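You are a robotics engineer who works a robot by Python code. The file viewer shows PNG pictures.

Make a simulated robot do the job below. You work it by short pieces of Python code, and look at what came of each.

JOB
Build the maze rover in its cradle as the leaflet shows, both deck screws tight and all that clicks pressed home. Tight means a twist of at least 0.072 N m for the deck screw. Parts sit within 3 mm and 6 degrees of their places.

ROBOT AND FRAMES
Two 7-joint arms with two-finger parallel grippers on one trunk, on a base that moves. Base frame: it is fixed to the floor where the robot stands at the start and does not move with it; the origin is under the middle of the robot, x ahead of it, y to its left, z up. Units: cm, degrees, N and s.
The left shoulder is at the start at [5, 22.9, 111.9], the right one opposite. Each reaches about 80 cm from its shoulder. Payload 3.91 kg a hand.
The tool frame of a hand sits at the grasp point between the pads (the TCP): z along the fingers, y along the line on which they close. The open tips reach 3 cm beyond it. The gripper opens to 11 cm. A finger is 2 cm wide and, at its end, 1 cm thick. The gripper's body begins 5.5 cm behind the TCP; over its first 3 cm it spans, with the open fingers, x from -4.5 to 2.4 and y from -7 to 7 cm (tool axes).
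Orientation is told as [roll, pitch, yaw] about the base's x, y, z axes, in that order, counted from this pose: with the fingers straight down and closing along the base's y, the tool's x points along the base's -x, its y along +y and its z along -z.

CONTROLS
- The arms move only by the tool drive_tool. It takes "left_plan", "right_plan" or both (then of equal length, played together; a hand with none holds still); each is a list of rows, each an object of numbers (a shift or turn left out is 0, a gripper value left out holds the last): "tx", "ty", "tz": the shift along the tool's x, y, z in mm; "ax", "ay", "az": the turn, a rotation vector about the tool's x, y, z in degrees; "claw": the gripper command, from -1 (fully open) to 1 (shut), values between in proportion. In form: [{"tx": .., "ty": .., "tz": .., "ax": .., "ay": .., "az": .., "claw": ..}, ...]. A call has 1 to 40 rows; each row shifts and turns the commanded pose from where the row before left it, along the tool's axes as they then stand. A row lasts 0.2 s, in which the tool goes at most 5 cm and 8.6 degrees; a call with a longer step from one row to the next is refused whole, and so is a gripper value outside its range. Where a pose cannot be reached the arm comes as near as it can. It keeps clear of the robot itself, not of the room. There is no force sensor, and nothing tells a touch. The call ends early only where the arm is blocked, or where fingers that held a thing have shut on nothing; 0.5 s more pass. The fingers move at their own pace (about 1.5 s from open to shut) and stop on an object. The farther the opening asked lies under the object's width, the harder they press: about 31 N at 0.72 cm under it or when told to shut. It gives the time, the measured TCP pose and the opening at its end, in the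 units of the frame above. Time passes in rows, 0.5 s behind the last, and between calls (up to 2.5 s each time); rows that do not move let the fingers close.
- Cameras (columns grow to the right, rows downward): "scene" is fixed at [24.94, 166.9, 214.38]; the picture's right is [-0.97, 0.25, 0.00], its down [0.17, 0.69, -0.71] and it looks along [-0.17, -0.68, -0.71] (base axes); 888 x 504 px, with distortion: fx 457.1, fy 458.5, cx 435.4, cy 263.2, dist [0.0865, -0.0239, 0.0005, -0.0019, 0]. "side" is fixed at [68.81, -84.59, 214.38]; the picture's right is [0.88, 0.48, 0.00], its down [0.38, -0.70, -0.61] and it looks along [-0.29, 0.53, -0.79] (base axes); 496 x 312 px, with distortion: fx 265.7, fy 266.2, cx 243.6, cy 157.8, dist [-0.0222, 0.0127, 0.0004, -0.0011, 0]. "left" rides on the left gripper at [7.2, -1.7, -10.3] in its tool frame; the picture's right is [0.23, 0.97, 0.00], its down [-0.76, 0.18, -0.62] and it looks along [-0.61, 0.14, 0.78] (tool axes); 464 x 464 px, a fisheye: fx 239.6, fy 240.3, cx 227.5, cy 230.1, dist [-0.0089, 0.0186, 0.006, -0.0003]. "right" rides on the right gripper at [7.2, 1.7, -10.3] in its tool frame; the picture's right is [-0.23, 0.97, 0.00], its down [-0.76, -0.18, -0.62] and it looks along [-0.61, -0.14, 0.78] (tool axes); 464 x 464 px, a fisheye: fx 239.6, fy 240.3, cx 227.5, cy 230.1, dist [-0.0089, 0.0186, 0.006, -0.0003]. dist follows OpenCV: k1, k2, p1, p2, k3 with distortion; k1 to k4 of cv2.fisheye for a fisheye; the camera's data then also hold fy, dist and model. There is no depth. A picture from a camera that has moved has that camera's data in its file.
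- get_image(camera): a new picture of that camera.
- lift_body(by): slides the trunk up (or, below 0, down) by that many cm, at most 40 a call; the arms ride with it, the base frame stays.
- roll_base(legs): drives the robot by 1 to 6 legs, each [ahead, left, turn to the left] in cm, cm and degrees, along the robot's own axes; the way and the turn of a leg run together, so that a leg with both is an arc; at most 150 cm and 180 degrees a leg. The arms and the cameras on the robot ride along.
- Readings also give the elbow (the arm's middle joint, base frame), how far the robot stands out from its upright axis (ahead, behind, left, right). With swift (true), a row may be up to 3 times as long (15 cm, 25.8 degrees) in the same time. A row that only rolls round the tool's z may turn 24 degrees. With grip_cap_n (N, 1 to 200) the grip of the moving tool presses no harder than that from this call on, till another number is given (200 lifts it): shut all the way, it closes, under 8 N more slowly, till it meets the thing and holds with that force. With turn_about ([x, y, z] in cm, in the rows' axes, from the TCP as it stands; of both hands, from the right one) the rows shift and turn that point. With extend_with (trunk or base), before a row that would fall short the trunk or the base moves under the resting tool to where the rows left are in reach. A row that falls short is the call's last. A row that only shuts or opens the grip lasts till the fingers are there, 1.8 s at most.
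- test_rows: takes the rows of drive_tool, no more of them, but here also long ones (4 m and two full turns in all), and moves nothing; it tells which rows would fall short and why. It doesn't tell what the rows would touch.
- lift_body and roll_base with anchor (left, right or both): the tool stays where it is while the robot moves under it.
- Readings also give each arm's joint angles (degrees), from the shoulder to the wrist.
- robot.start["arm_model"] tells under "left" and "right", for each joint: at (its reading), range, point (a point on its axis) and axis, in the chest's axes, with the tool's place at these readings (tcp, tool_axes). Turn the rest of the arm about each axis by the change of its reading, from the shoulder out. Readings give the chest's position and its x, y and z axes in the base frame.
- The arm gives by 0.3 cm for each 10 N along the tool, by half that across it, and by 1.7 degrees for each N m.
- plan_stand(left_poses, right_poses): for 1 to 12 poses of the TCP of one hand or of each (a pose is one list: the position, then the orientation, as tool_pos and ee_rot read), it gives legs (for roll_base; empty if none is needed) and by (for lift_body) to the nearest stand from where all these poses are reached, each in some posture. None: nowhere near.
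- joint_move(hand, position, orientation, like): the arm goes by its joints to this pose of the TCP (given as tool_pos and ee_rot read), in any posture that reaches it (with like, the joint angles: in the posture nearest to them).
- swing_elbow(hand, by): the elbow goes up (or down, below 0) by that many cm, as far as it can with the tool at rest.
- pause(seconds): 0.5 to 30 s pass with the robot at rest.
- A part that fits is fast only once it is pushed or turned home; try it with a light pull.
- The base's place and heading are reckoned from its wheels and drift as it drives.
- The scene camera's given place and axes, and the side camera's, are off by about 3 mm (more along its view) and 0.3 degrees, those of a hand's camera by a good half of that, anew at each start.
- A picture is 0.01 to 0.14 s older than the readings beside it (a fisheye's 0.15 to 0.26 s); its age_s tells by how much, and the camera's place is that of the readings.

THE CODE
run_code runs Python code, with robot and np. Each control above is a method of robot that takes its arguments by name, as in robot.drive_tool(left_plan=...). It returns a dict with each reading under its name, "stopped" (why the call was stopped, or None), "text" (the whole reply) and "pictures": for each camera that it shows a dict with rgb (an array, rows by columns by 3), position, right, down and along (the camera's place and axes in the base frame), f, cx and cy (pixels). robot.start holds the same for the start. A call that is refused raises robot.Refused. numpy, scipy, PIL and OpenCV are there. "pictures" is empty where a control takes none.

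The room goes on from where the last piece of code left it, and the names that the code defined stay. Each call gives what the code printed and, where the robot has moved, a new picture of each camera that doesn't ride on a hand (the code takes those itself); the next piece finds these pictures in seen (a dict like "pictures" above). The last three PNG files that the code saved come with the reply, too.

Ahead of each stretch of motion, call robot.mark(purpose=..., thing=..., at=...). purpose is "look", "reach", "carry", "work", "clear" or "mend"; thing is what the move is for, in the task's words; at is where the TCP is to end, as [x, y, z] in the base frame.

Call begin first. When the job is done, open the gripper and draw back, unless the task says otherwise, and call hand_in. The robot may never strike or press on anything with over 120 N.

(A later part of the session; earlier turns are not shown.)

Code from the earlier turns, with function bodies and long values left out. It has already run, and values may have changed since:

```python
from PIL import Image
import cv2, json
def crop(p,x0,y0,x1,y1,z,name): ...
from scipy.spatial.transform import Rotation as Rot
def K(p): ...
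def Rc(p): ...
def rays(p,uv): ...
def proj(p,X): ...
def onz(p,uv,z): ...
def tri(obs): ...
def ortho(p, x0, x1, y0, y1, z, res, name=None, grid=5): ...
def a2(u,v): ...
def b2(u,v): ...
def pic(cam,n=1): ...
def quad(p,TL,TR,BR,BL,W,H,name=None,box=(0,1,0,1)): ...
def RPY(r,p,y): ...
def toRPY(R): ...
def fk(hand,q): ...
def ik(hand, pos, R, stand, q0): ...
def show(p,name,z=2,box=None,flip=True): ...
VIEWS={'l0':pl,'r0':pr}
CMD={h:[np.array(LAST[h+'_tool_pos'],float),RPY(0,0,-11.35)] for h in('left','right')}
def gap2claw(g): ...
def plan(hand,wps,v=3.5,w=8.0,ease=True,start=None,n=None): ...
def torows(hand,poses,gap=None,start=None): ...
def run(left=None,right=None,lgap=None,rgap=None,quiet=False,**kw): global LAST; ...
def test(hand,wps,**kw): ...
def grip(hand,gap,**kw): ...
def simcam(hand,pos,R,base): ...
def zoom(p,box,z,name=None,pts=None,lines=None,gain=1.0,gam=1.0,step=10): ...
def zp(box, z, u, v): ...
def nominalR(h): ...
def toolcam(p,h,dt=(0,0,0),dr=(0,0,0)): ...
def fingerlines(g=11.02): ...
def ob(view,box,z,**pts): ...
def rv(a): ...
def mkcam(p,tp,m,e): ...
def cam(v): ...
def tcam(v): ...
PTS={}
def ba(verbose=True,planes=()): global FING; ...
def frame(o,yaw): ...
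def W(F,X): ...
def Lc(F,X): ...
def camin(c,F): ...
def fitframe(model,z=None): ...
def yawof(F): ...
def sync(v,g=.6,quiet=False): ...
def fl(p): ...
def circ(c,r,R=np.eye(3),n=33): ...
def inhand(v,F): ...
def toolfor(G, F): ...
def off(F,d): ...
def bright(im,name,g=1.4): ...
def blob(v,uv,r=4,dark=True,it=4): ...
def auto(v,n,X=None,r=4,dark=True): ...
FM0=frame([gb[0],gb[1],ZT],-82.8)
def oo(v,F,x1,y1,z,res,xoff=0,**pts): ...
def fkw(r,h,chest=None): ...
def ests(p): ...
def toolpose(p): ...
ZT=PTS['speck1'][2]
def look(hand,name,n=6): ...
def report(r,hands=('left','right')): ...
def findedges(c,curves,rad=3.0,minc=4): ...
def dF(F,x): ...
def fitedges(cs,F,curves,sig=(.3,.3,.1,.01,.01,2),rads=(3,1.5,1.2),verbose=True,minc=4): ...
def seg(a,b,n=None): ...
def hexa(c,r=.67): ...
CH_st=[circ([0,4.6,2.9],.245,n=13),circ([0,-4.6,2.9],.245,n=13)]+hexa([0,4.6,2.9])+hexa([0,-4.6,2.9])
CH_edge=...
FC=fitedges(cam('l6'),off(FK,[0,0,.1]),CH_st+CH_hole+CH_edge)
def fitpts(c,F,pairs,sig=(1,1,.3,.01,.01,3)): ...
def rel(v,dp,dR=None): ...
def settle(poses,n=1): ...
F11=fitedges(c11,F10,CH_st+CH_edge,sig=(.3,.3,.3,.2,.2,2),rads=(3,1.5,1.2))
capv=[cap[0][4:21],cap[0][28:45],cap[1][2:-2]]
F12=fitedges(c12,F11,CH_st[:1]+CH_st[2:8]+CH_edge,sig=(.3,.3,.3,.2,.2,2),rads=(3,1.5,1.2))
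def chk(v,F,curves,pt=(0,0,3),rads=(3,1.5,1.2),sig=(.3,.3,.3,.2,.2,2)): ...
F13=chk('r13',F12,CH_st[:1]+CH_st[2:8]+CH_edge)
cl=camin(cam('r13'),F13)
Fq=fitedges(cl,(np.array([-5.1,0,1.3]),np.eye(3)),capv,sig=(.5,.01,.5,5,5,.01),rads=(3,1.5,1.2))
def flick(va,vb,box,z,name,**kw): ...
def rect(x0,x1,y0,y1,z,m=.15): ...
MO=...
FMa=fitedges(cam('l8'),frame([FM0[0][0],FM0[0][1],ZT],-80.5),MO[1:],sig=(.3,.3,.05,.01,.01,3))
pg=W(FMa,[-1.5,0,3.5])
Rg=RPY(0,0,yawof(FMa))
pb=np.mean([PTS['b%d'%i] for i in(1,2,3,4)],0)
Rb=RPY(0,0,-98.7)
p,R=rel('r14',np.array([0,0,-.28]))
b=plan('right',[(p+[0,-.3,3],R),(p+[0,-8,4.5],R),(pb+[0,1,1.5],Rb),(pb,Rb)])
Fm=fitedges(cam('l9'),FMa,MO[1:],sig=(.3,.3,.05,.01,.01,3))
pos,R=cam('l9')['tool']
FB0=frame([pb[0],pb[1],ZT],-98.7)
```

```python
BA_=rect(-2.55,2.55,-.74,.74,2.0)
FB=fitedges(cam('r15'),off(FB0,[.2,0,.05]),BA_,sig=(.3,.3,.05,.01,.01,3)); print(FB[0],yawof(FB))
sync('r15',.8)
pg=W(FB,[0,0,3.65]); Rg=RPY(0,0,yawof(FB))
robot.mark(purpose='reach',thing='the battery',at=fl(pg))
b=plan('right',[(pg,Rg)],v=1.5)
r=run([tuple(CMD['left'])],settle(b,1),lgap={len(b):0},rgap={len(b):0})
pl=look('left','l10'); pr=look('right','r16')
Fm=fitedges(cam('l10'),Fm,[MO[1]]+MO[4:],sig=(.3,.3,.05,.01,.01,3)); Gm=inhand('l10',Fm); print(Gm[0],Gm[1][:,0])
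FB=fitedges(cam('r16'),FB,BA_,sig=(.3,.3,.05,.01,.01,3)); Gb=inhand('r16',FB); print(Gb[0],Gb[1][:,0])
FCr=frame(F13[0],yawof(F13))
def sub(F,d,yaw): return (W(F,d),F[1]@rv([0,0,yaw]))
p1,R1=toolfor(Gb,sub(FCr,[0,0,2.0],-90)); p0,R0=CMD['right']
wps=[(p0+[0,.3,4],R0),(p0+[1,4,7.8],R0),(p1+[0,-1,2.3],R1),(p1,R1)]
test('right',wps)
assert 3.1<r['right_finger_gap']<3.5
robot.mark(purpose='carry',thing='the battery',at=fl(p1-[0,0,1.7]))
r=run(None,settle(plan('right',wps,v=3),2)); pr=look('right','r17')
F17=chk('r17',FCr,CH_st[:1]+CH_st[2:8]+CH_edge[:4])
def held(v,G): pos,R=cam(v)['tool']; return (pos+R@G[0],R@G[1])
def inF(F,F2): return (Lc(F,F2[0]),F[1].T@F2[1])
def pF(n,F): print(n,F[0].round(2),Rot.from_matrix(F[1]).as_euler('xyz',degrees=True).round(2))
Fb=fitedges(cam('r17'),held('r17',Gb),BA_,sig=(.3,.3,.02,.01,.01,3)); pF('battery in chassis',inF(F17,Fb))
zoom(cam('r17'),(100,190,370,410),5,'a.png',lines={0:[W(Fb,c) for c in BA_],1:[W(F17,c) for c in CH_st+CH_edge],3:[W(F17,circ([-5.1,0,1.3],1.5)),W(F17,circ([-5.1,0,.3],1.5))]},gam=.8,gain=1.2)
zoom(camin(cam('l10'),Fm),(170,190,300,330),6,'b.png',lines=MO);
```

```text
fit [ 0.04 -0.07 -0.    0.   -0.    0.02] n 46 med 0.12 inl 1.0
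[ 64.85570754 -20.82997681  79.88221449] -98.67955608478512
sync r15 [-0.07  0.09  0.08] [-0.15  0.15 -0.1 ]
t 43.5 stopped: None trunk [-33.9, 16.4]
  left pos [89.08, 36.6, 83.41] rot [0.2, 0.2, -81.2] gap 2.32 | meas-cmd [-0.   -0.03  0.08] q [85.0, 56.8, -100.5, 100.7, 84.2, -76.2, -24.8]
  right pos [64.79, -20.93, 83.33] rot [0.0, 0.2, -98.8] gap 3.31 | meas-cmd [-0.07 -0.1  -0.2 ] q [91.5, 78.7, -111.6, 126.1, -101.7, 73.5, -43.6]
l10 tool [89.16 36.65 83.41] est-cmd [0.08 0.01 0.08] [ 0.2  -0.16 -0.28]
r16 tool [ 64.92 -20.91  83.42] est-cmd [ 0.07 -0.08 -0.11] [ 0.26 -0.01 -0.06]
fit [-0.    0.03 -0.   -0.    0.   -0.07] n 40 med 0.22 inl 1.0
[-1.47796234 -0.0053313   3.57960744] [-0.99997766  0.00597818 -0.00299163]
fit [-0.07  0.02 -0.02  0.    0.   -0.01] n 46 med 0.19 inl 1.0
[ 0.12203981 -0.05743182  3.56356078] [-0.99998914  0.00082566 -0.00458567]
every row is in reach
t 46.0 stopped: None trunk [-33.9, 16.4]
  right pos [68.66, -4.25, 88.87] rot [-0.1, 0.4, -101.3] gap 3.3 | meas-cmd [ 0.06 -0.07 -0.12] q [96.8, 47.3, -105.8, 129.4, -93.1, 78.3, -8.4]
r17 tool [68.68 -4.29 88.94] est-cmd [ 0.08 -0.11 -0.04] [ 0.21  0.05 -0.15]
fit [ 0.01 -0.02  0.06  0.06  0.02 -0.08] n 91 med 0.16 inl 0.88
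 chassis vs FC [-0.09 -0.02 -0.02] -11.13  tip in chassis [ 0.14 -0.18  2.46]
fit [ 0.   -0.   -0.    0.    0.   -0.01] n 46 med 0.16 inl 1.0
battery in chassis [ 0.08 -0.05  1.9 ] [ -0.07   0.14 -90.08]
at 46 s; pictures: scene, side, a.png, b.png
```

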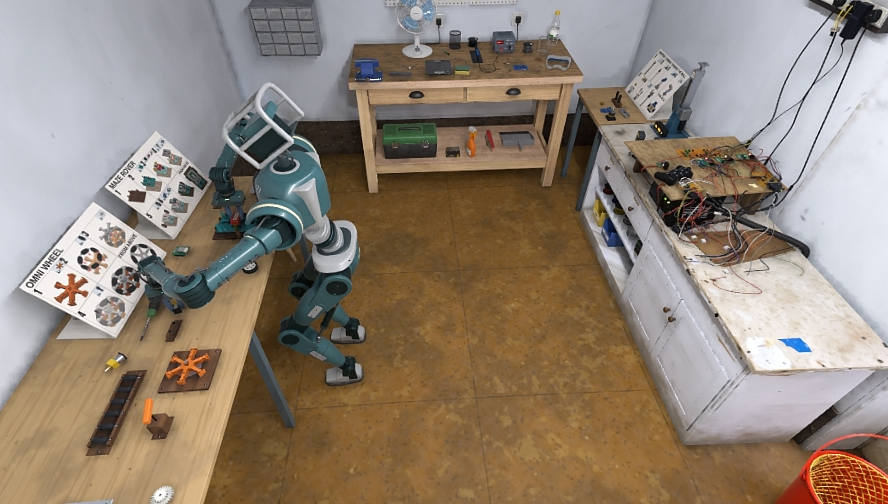

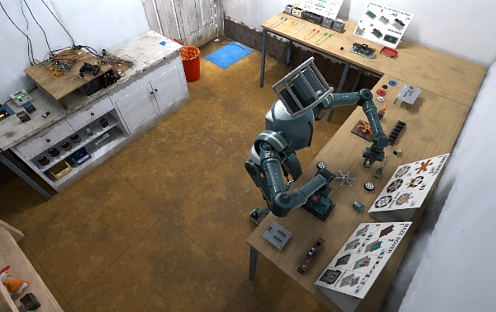

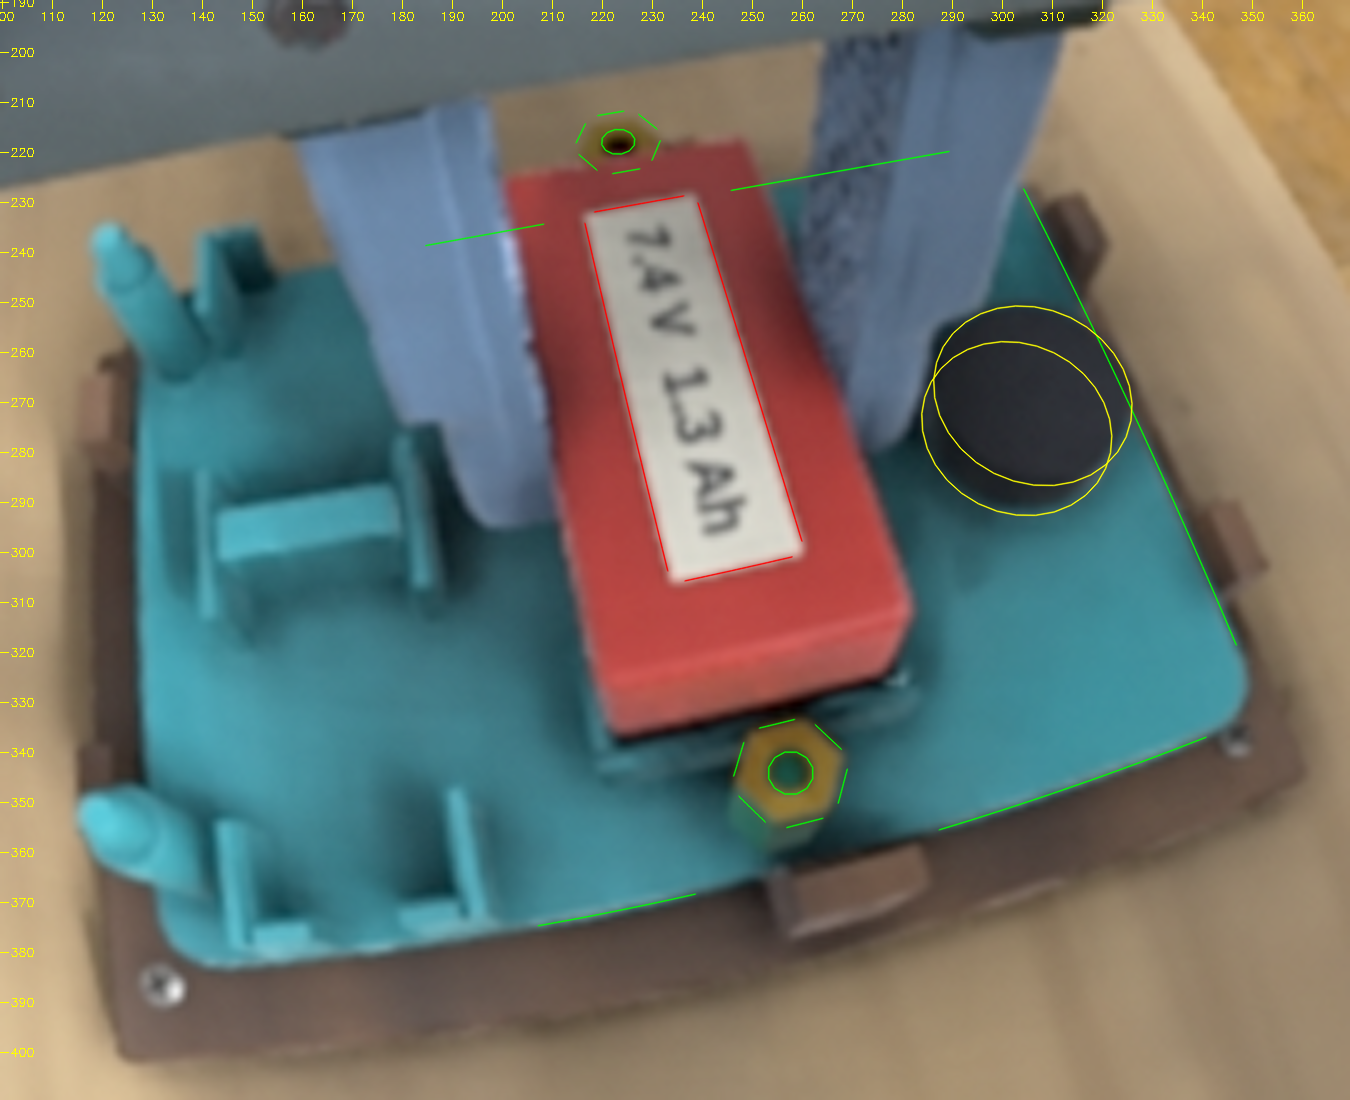

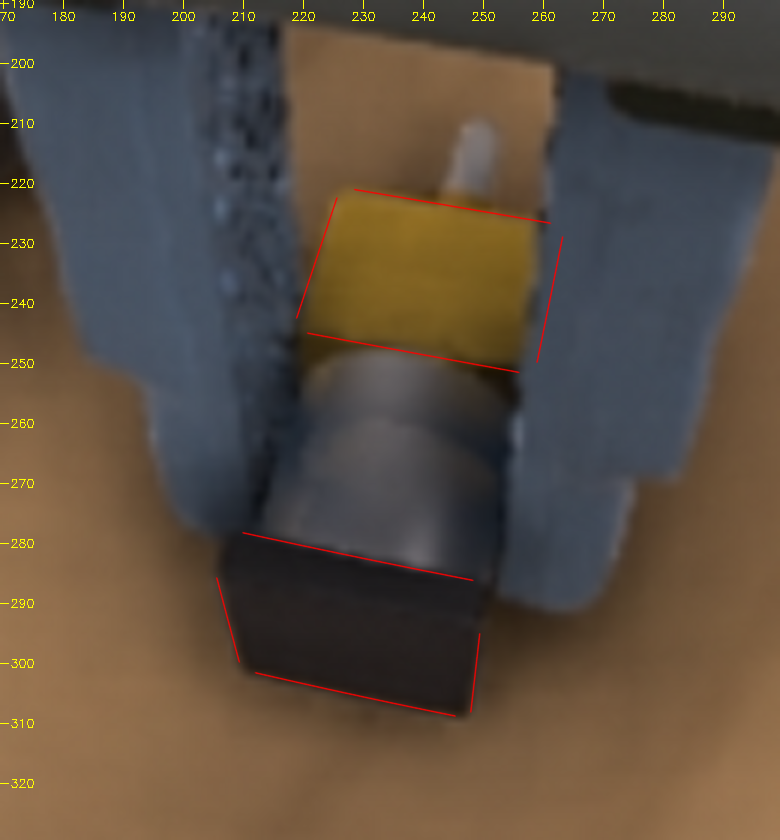

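```python
d=F17[1]@[-.08,.05,0]
r=run(None,settle([rel('r17',d+[0,0,-z]) for z in(.2,.6,1.0,1.4,1.7)],2)); pr=look('right','r18')
CH_L=CH_st[:1]+CH_st[2:8]+CH_edge[:2]+CH_edge[3:4]+[seg([8.2,-3,.3],[8.2,2.5,.3])]
F18=chk('r18',F17,CH_L)
Fb=fitedges(cam('r18'),held('r18',Gb),BA_,sig=(.02,.3,.3,.01,.01,3)); pF('battery in chassis',inF(F18,Fb))
zoom(cam('r18'),(100,190,370,410),5,'a.png',lines={0:[W(Fb,c) for c in BA_],1:[W(F18,c) for c in CH_L]},gam=.8,gain=1.2);
```

```text
t 47.5 stopped: None trunk [-33.9, 16.4]
  right pos [68.49, -4.19, 87.58] rot [0.1, 1.0, -101.1] gap 3.32 | meas-cmd [-0.05 -0.08  0.29] q [95.0, 47.3, -106.6, 129.1, -95.5, 76.8, -8.2]
r18 tool [68.65 -4.19 87.66] est-cmd [ 0.12 -0.07  0.38] [ 0.72 -0.23 -0.09]
fit [ 0.04  0.04 -0.05 -0.03  0.04 -0.12] n 102 med 0.18 inl 0.88
 chassis vs FC [-0.05  0.03 -0.07] -11.25  tip in chassis [ 0.06 -0.1   1.24]
fit [ 0.   -0.03 -0.07  0.    0.    1.13] n 40 med 0.14 inl 1.0
battery in chassis [-0.02  0.03  0.6 ] [  0.17   0.72 -88.76]
at 48 s; pictures: scene, side, a.png
```

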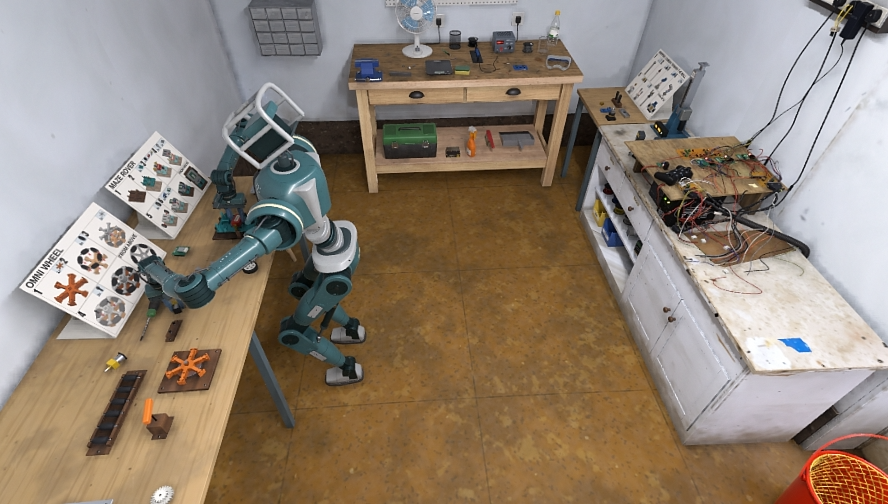

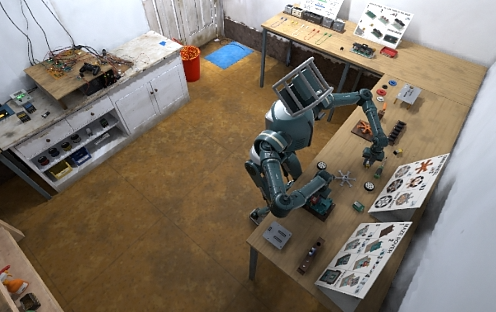

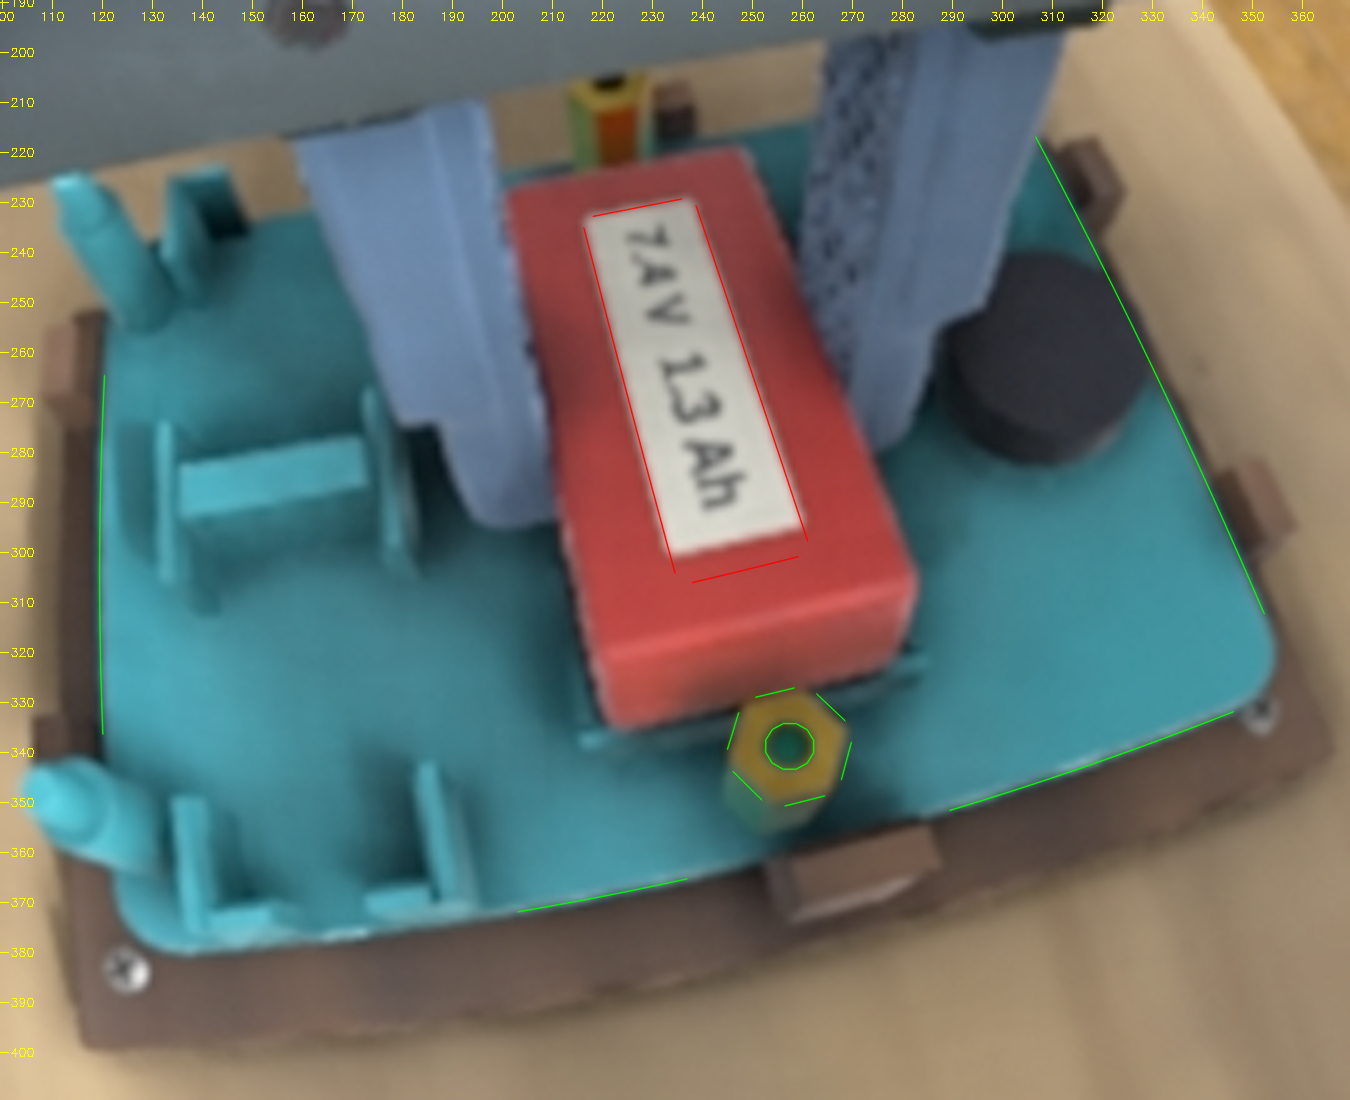

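```python
cl=camin(cam('r18'),F18); bx=((100,190),5)
Fb0=inF(F18,held('r18',Gb))
Fb=fitpts(cl,Fb0,[((2.55,.74,2),zp(*bx,584,217)),((2.55,-.74,2),zp(*bx,693,197)),((-2.55,.74,2),zp(*bx,668,558)),((-2.55,-.74,2),zp(*bx,805,526))],sig=(.2,.1,.05,.5,10,2))
Fb=fitedges(cl,Fb,BA_,sig=(.2,.1,.03,.5,10,2),rads=(1.5,1.2)); pF('b',Fb)
print(W(Fb,[[3.5,0,0],[-3.5,0,0]]))
def box(x0,x1,y0,y1,z0,z1):
    c=[(x0,y0),(x1,y0),(x1,y1),(x0,y1),(x0,y0)]
    return [np.array([(a,b,z) for a,b in c]) for z in(z0,z1)]+[np.array([(a,b,z0),(a,b,z1)]) for a,b in c[:4]]
a=zoom(cl,(195,205,300,355),8,lines={0:[W(Fb,c) for c in BA_+box(-3.5,3.5,-1.7,1.7,0,2)],1:box(-2,2,3.55,3.8,1.2,1.2)[:1]},gam=.7,gain=1.2)
b=zoom(cl,(195,205,300,355),8,gam=.6,gain=1.3)
Image.fromarray(np.hstack([a,b])).save('a.png')
BW=box(-2,2,3.55,3.8,.3,1.2)+box(-2,2,-3.8,-3.55,.3,1.2)+box(1.75,2,1.6,3.55,.3,1.2)+box(1.75,2,-3.55,-1.6,.3,1.2)
MW=box(3.72,3.97,3.8,5.3,.3,1.72)+box(6.47,6.72,3.8,5.3,.3,1.72)+box(3.72,3.97,-5.3,-3.8,.3,1.72)+box(6.47,6.72,-5.3,-3.8,.3,1.72)+box(3.97,6.47,-.4,.4,.3,1.9)
zoom(camin(cam('r11'),F11),(55,215,215,390),8,'b.png',lines=BW+MW,gam=.8,gain=1.2)
zoom(camin(cam('l6'),FC),(115,215,335,410),7,'c.png',lines=BW+MW,gam=.8,gain=1.2);
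```

```text
fitpts [-0.03 -0.03 -0.   -0.05  6.11 -0.01] res [ 0.1  0.  -0.1 -0.  -0.1  0.2  0.  -0.2]
fit [ 0.01  0.01 -0.    0.02  0.25  0.18] n 46 med 0.09 inl 1.0
b [-0.01  0.05  0.67] [  0.14   7.09 -89.71]
[[ 0.00509596 -3.41918819  0.23828684]
 [-0.03065655  3.52720328  1.10221241]]
at 48 s; pictures: a.png, b.png, c.png
```

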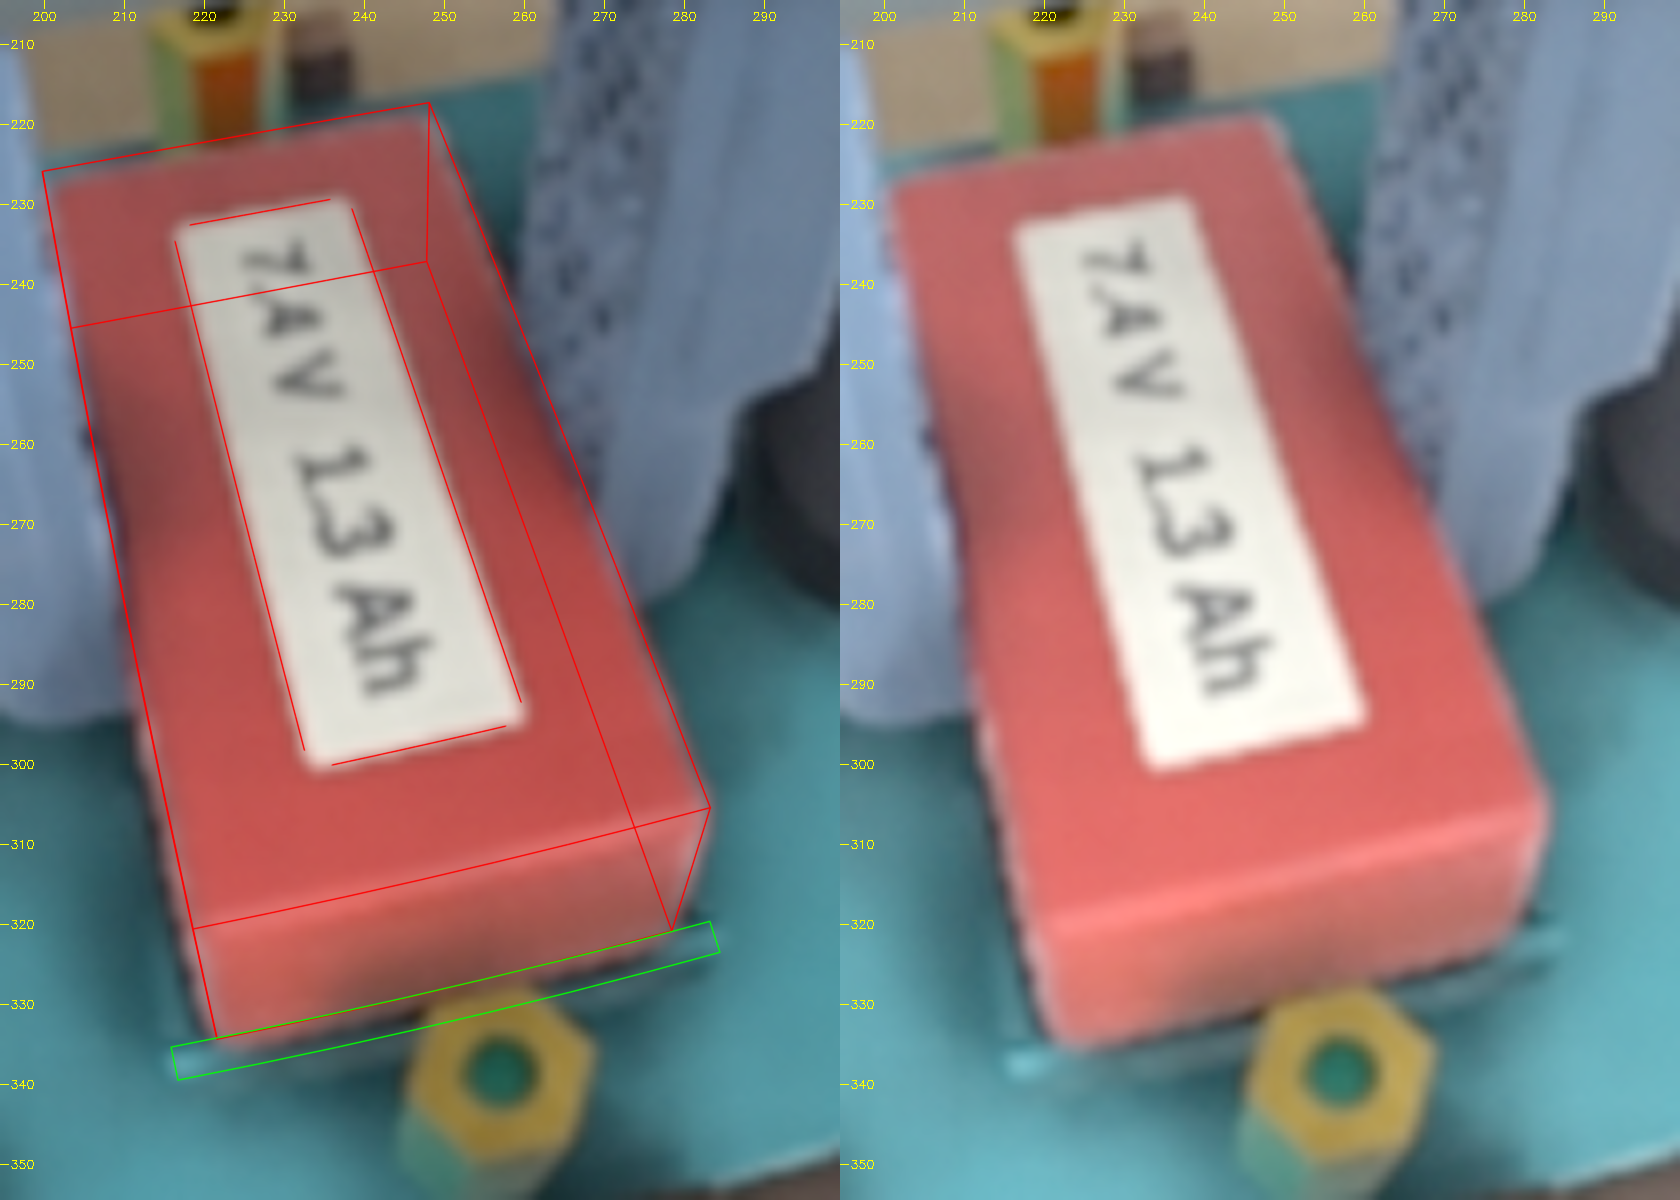

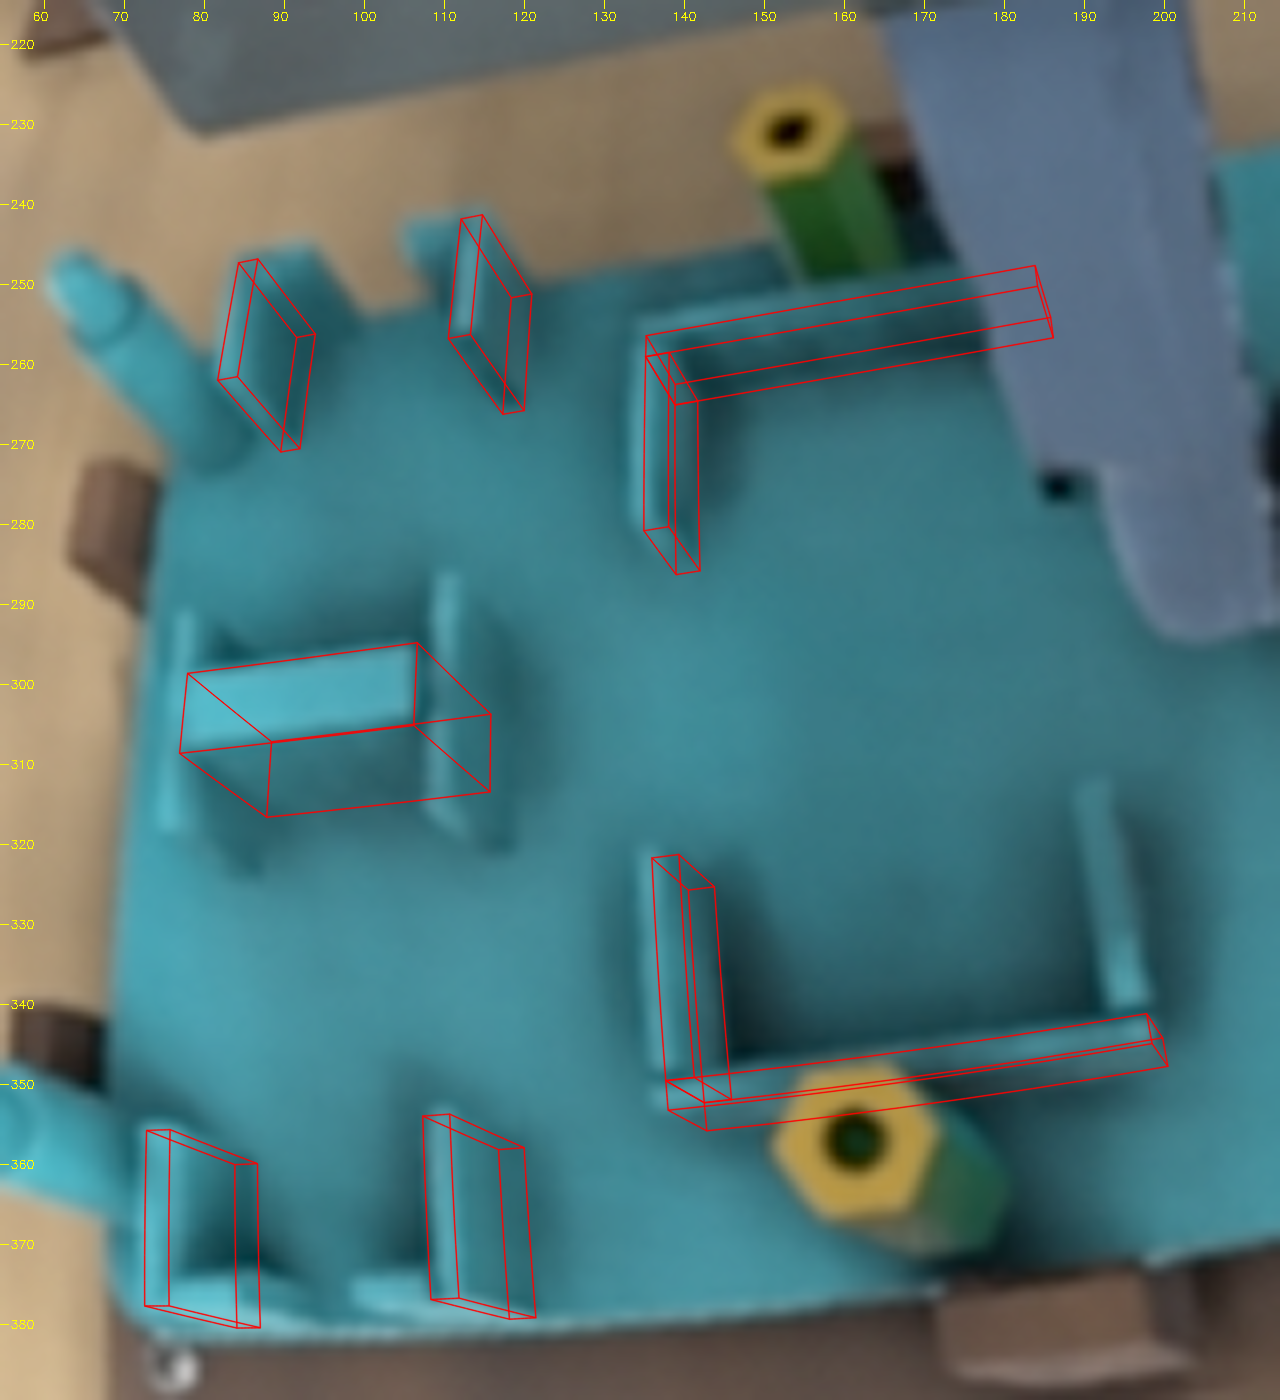

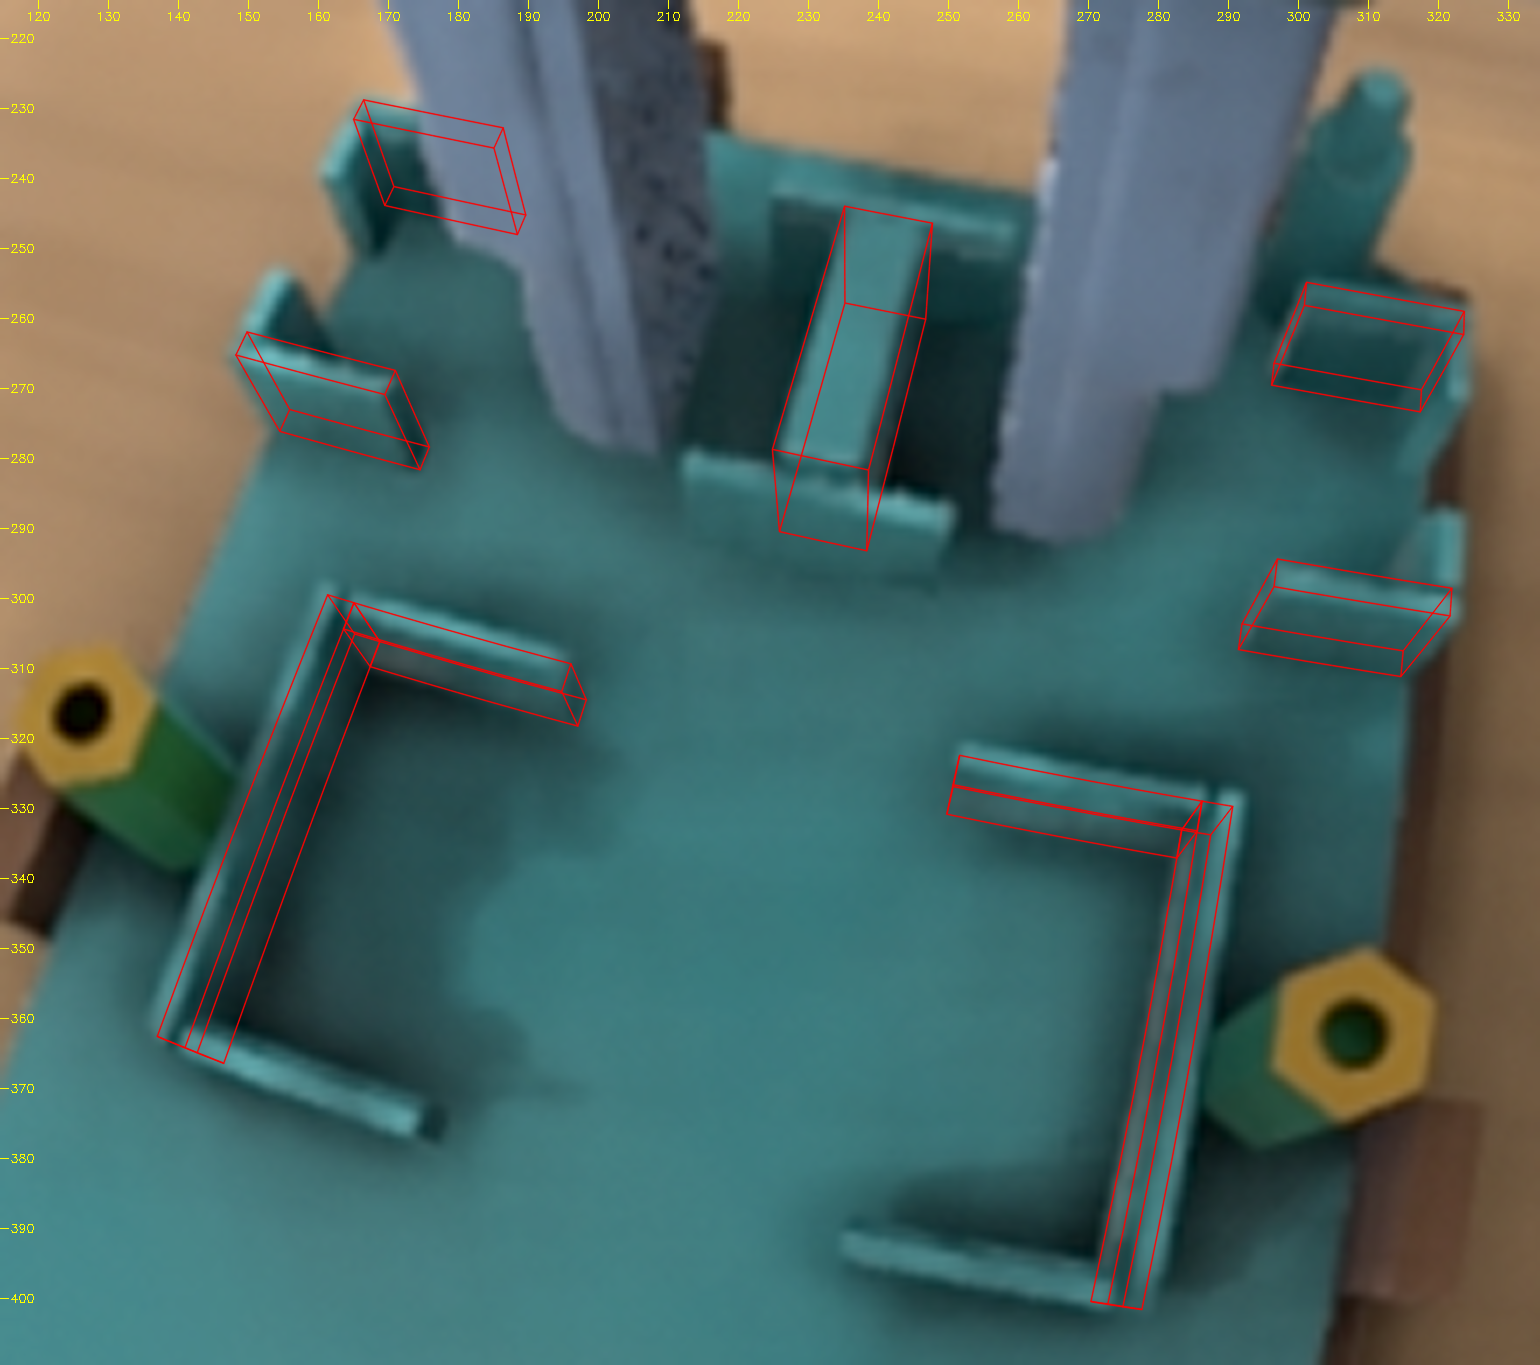

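```python
GOOD=['l3','l6','l8','l9','r5','r6','r9','r10','r11','r15','r16','r17','r18']
ims=[]
for v in ['r0','l0','l6','r6','r15','r16','r11','r17']:
    im=ortho(cam(v),50,90,-38,22,ZT,11,grid=None).astype(float)
    g=im.mean(2); g=(g/(cv2.GaussianBlur(g,(0,0),8)+1)-1)*600+128
    im=np.dstack([np.clip(g,0,255)]*3).astype(np.uint8).copy(); cv2.putText(im,v,(5,20),0,.7,(255,0,0),2); ims.append(im)
Image.fromarray(np.vstack([np.hstack(ims[i:i+2]) for i in(0,2)])).save('a.png')
Image.fromarray(np.vstack([np.hstack(ims[i:i+2]) for i in(4,6)])).save('b.png')
```

```text
at 48 s; pictures: a.png, b.png
```

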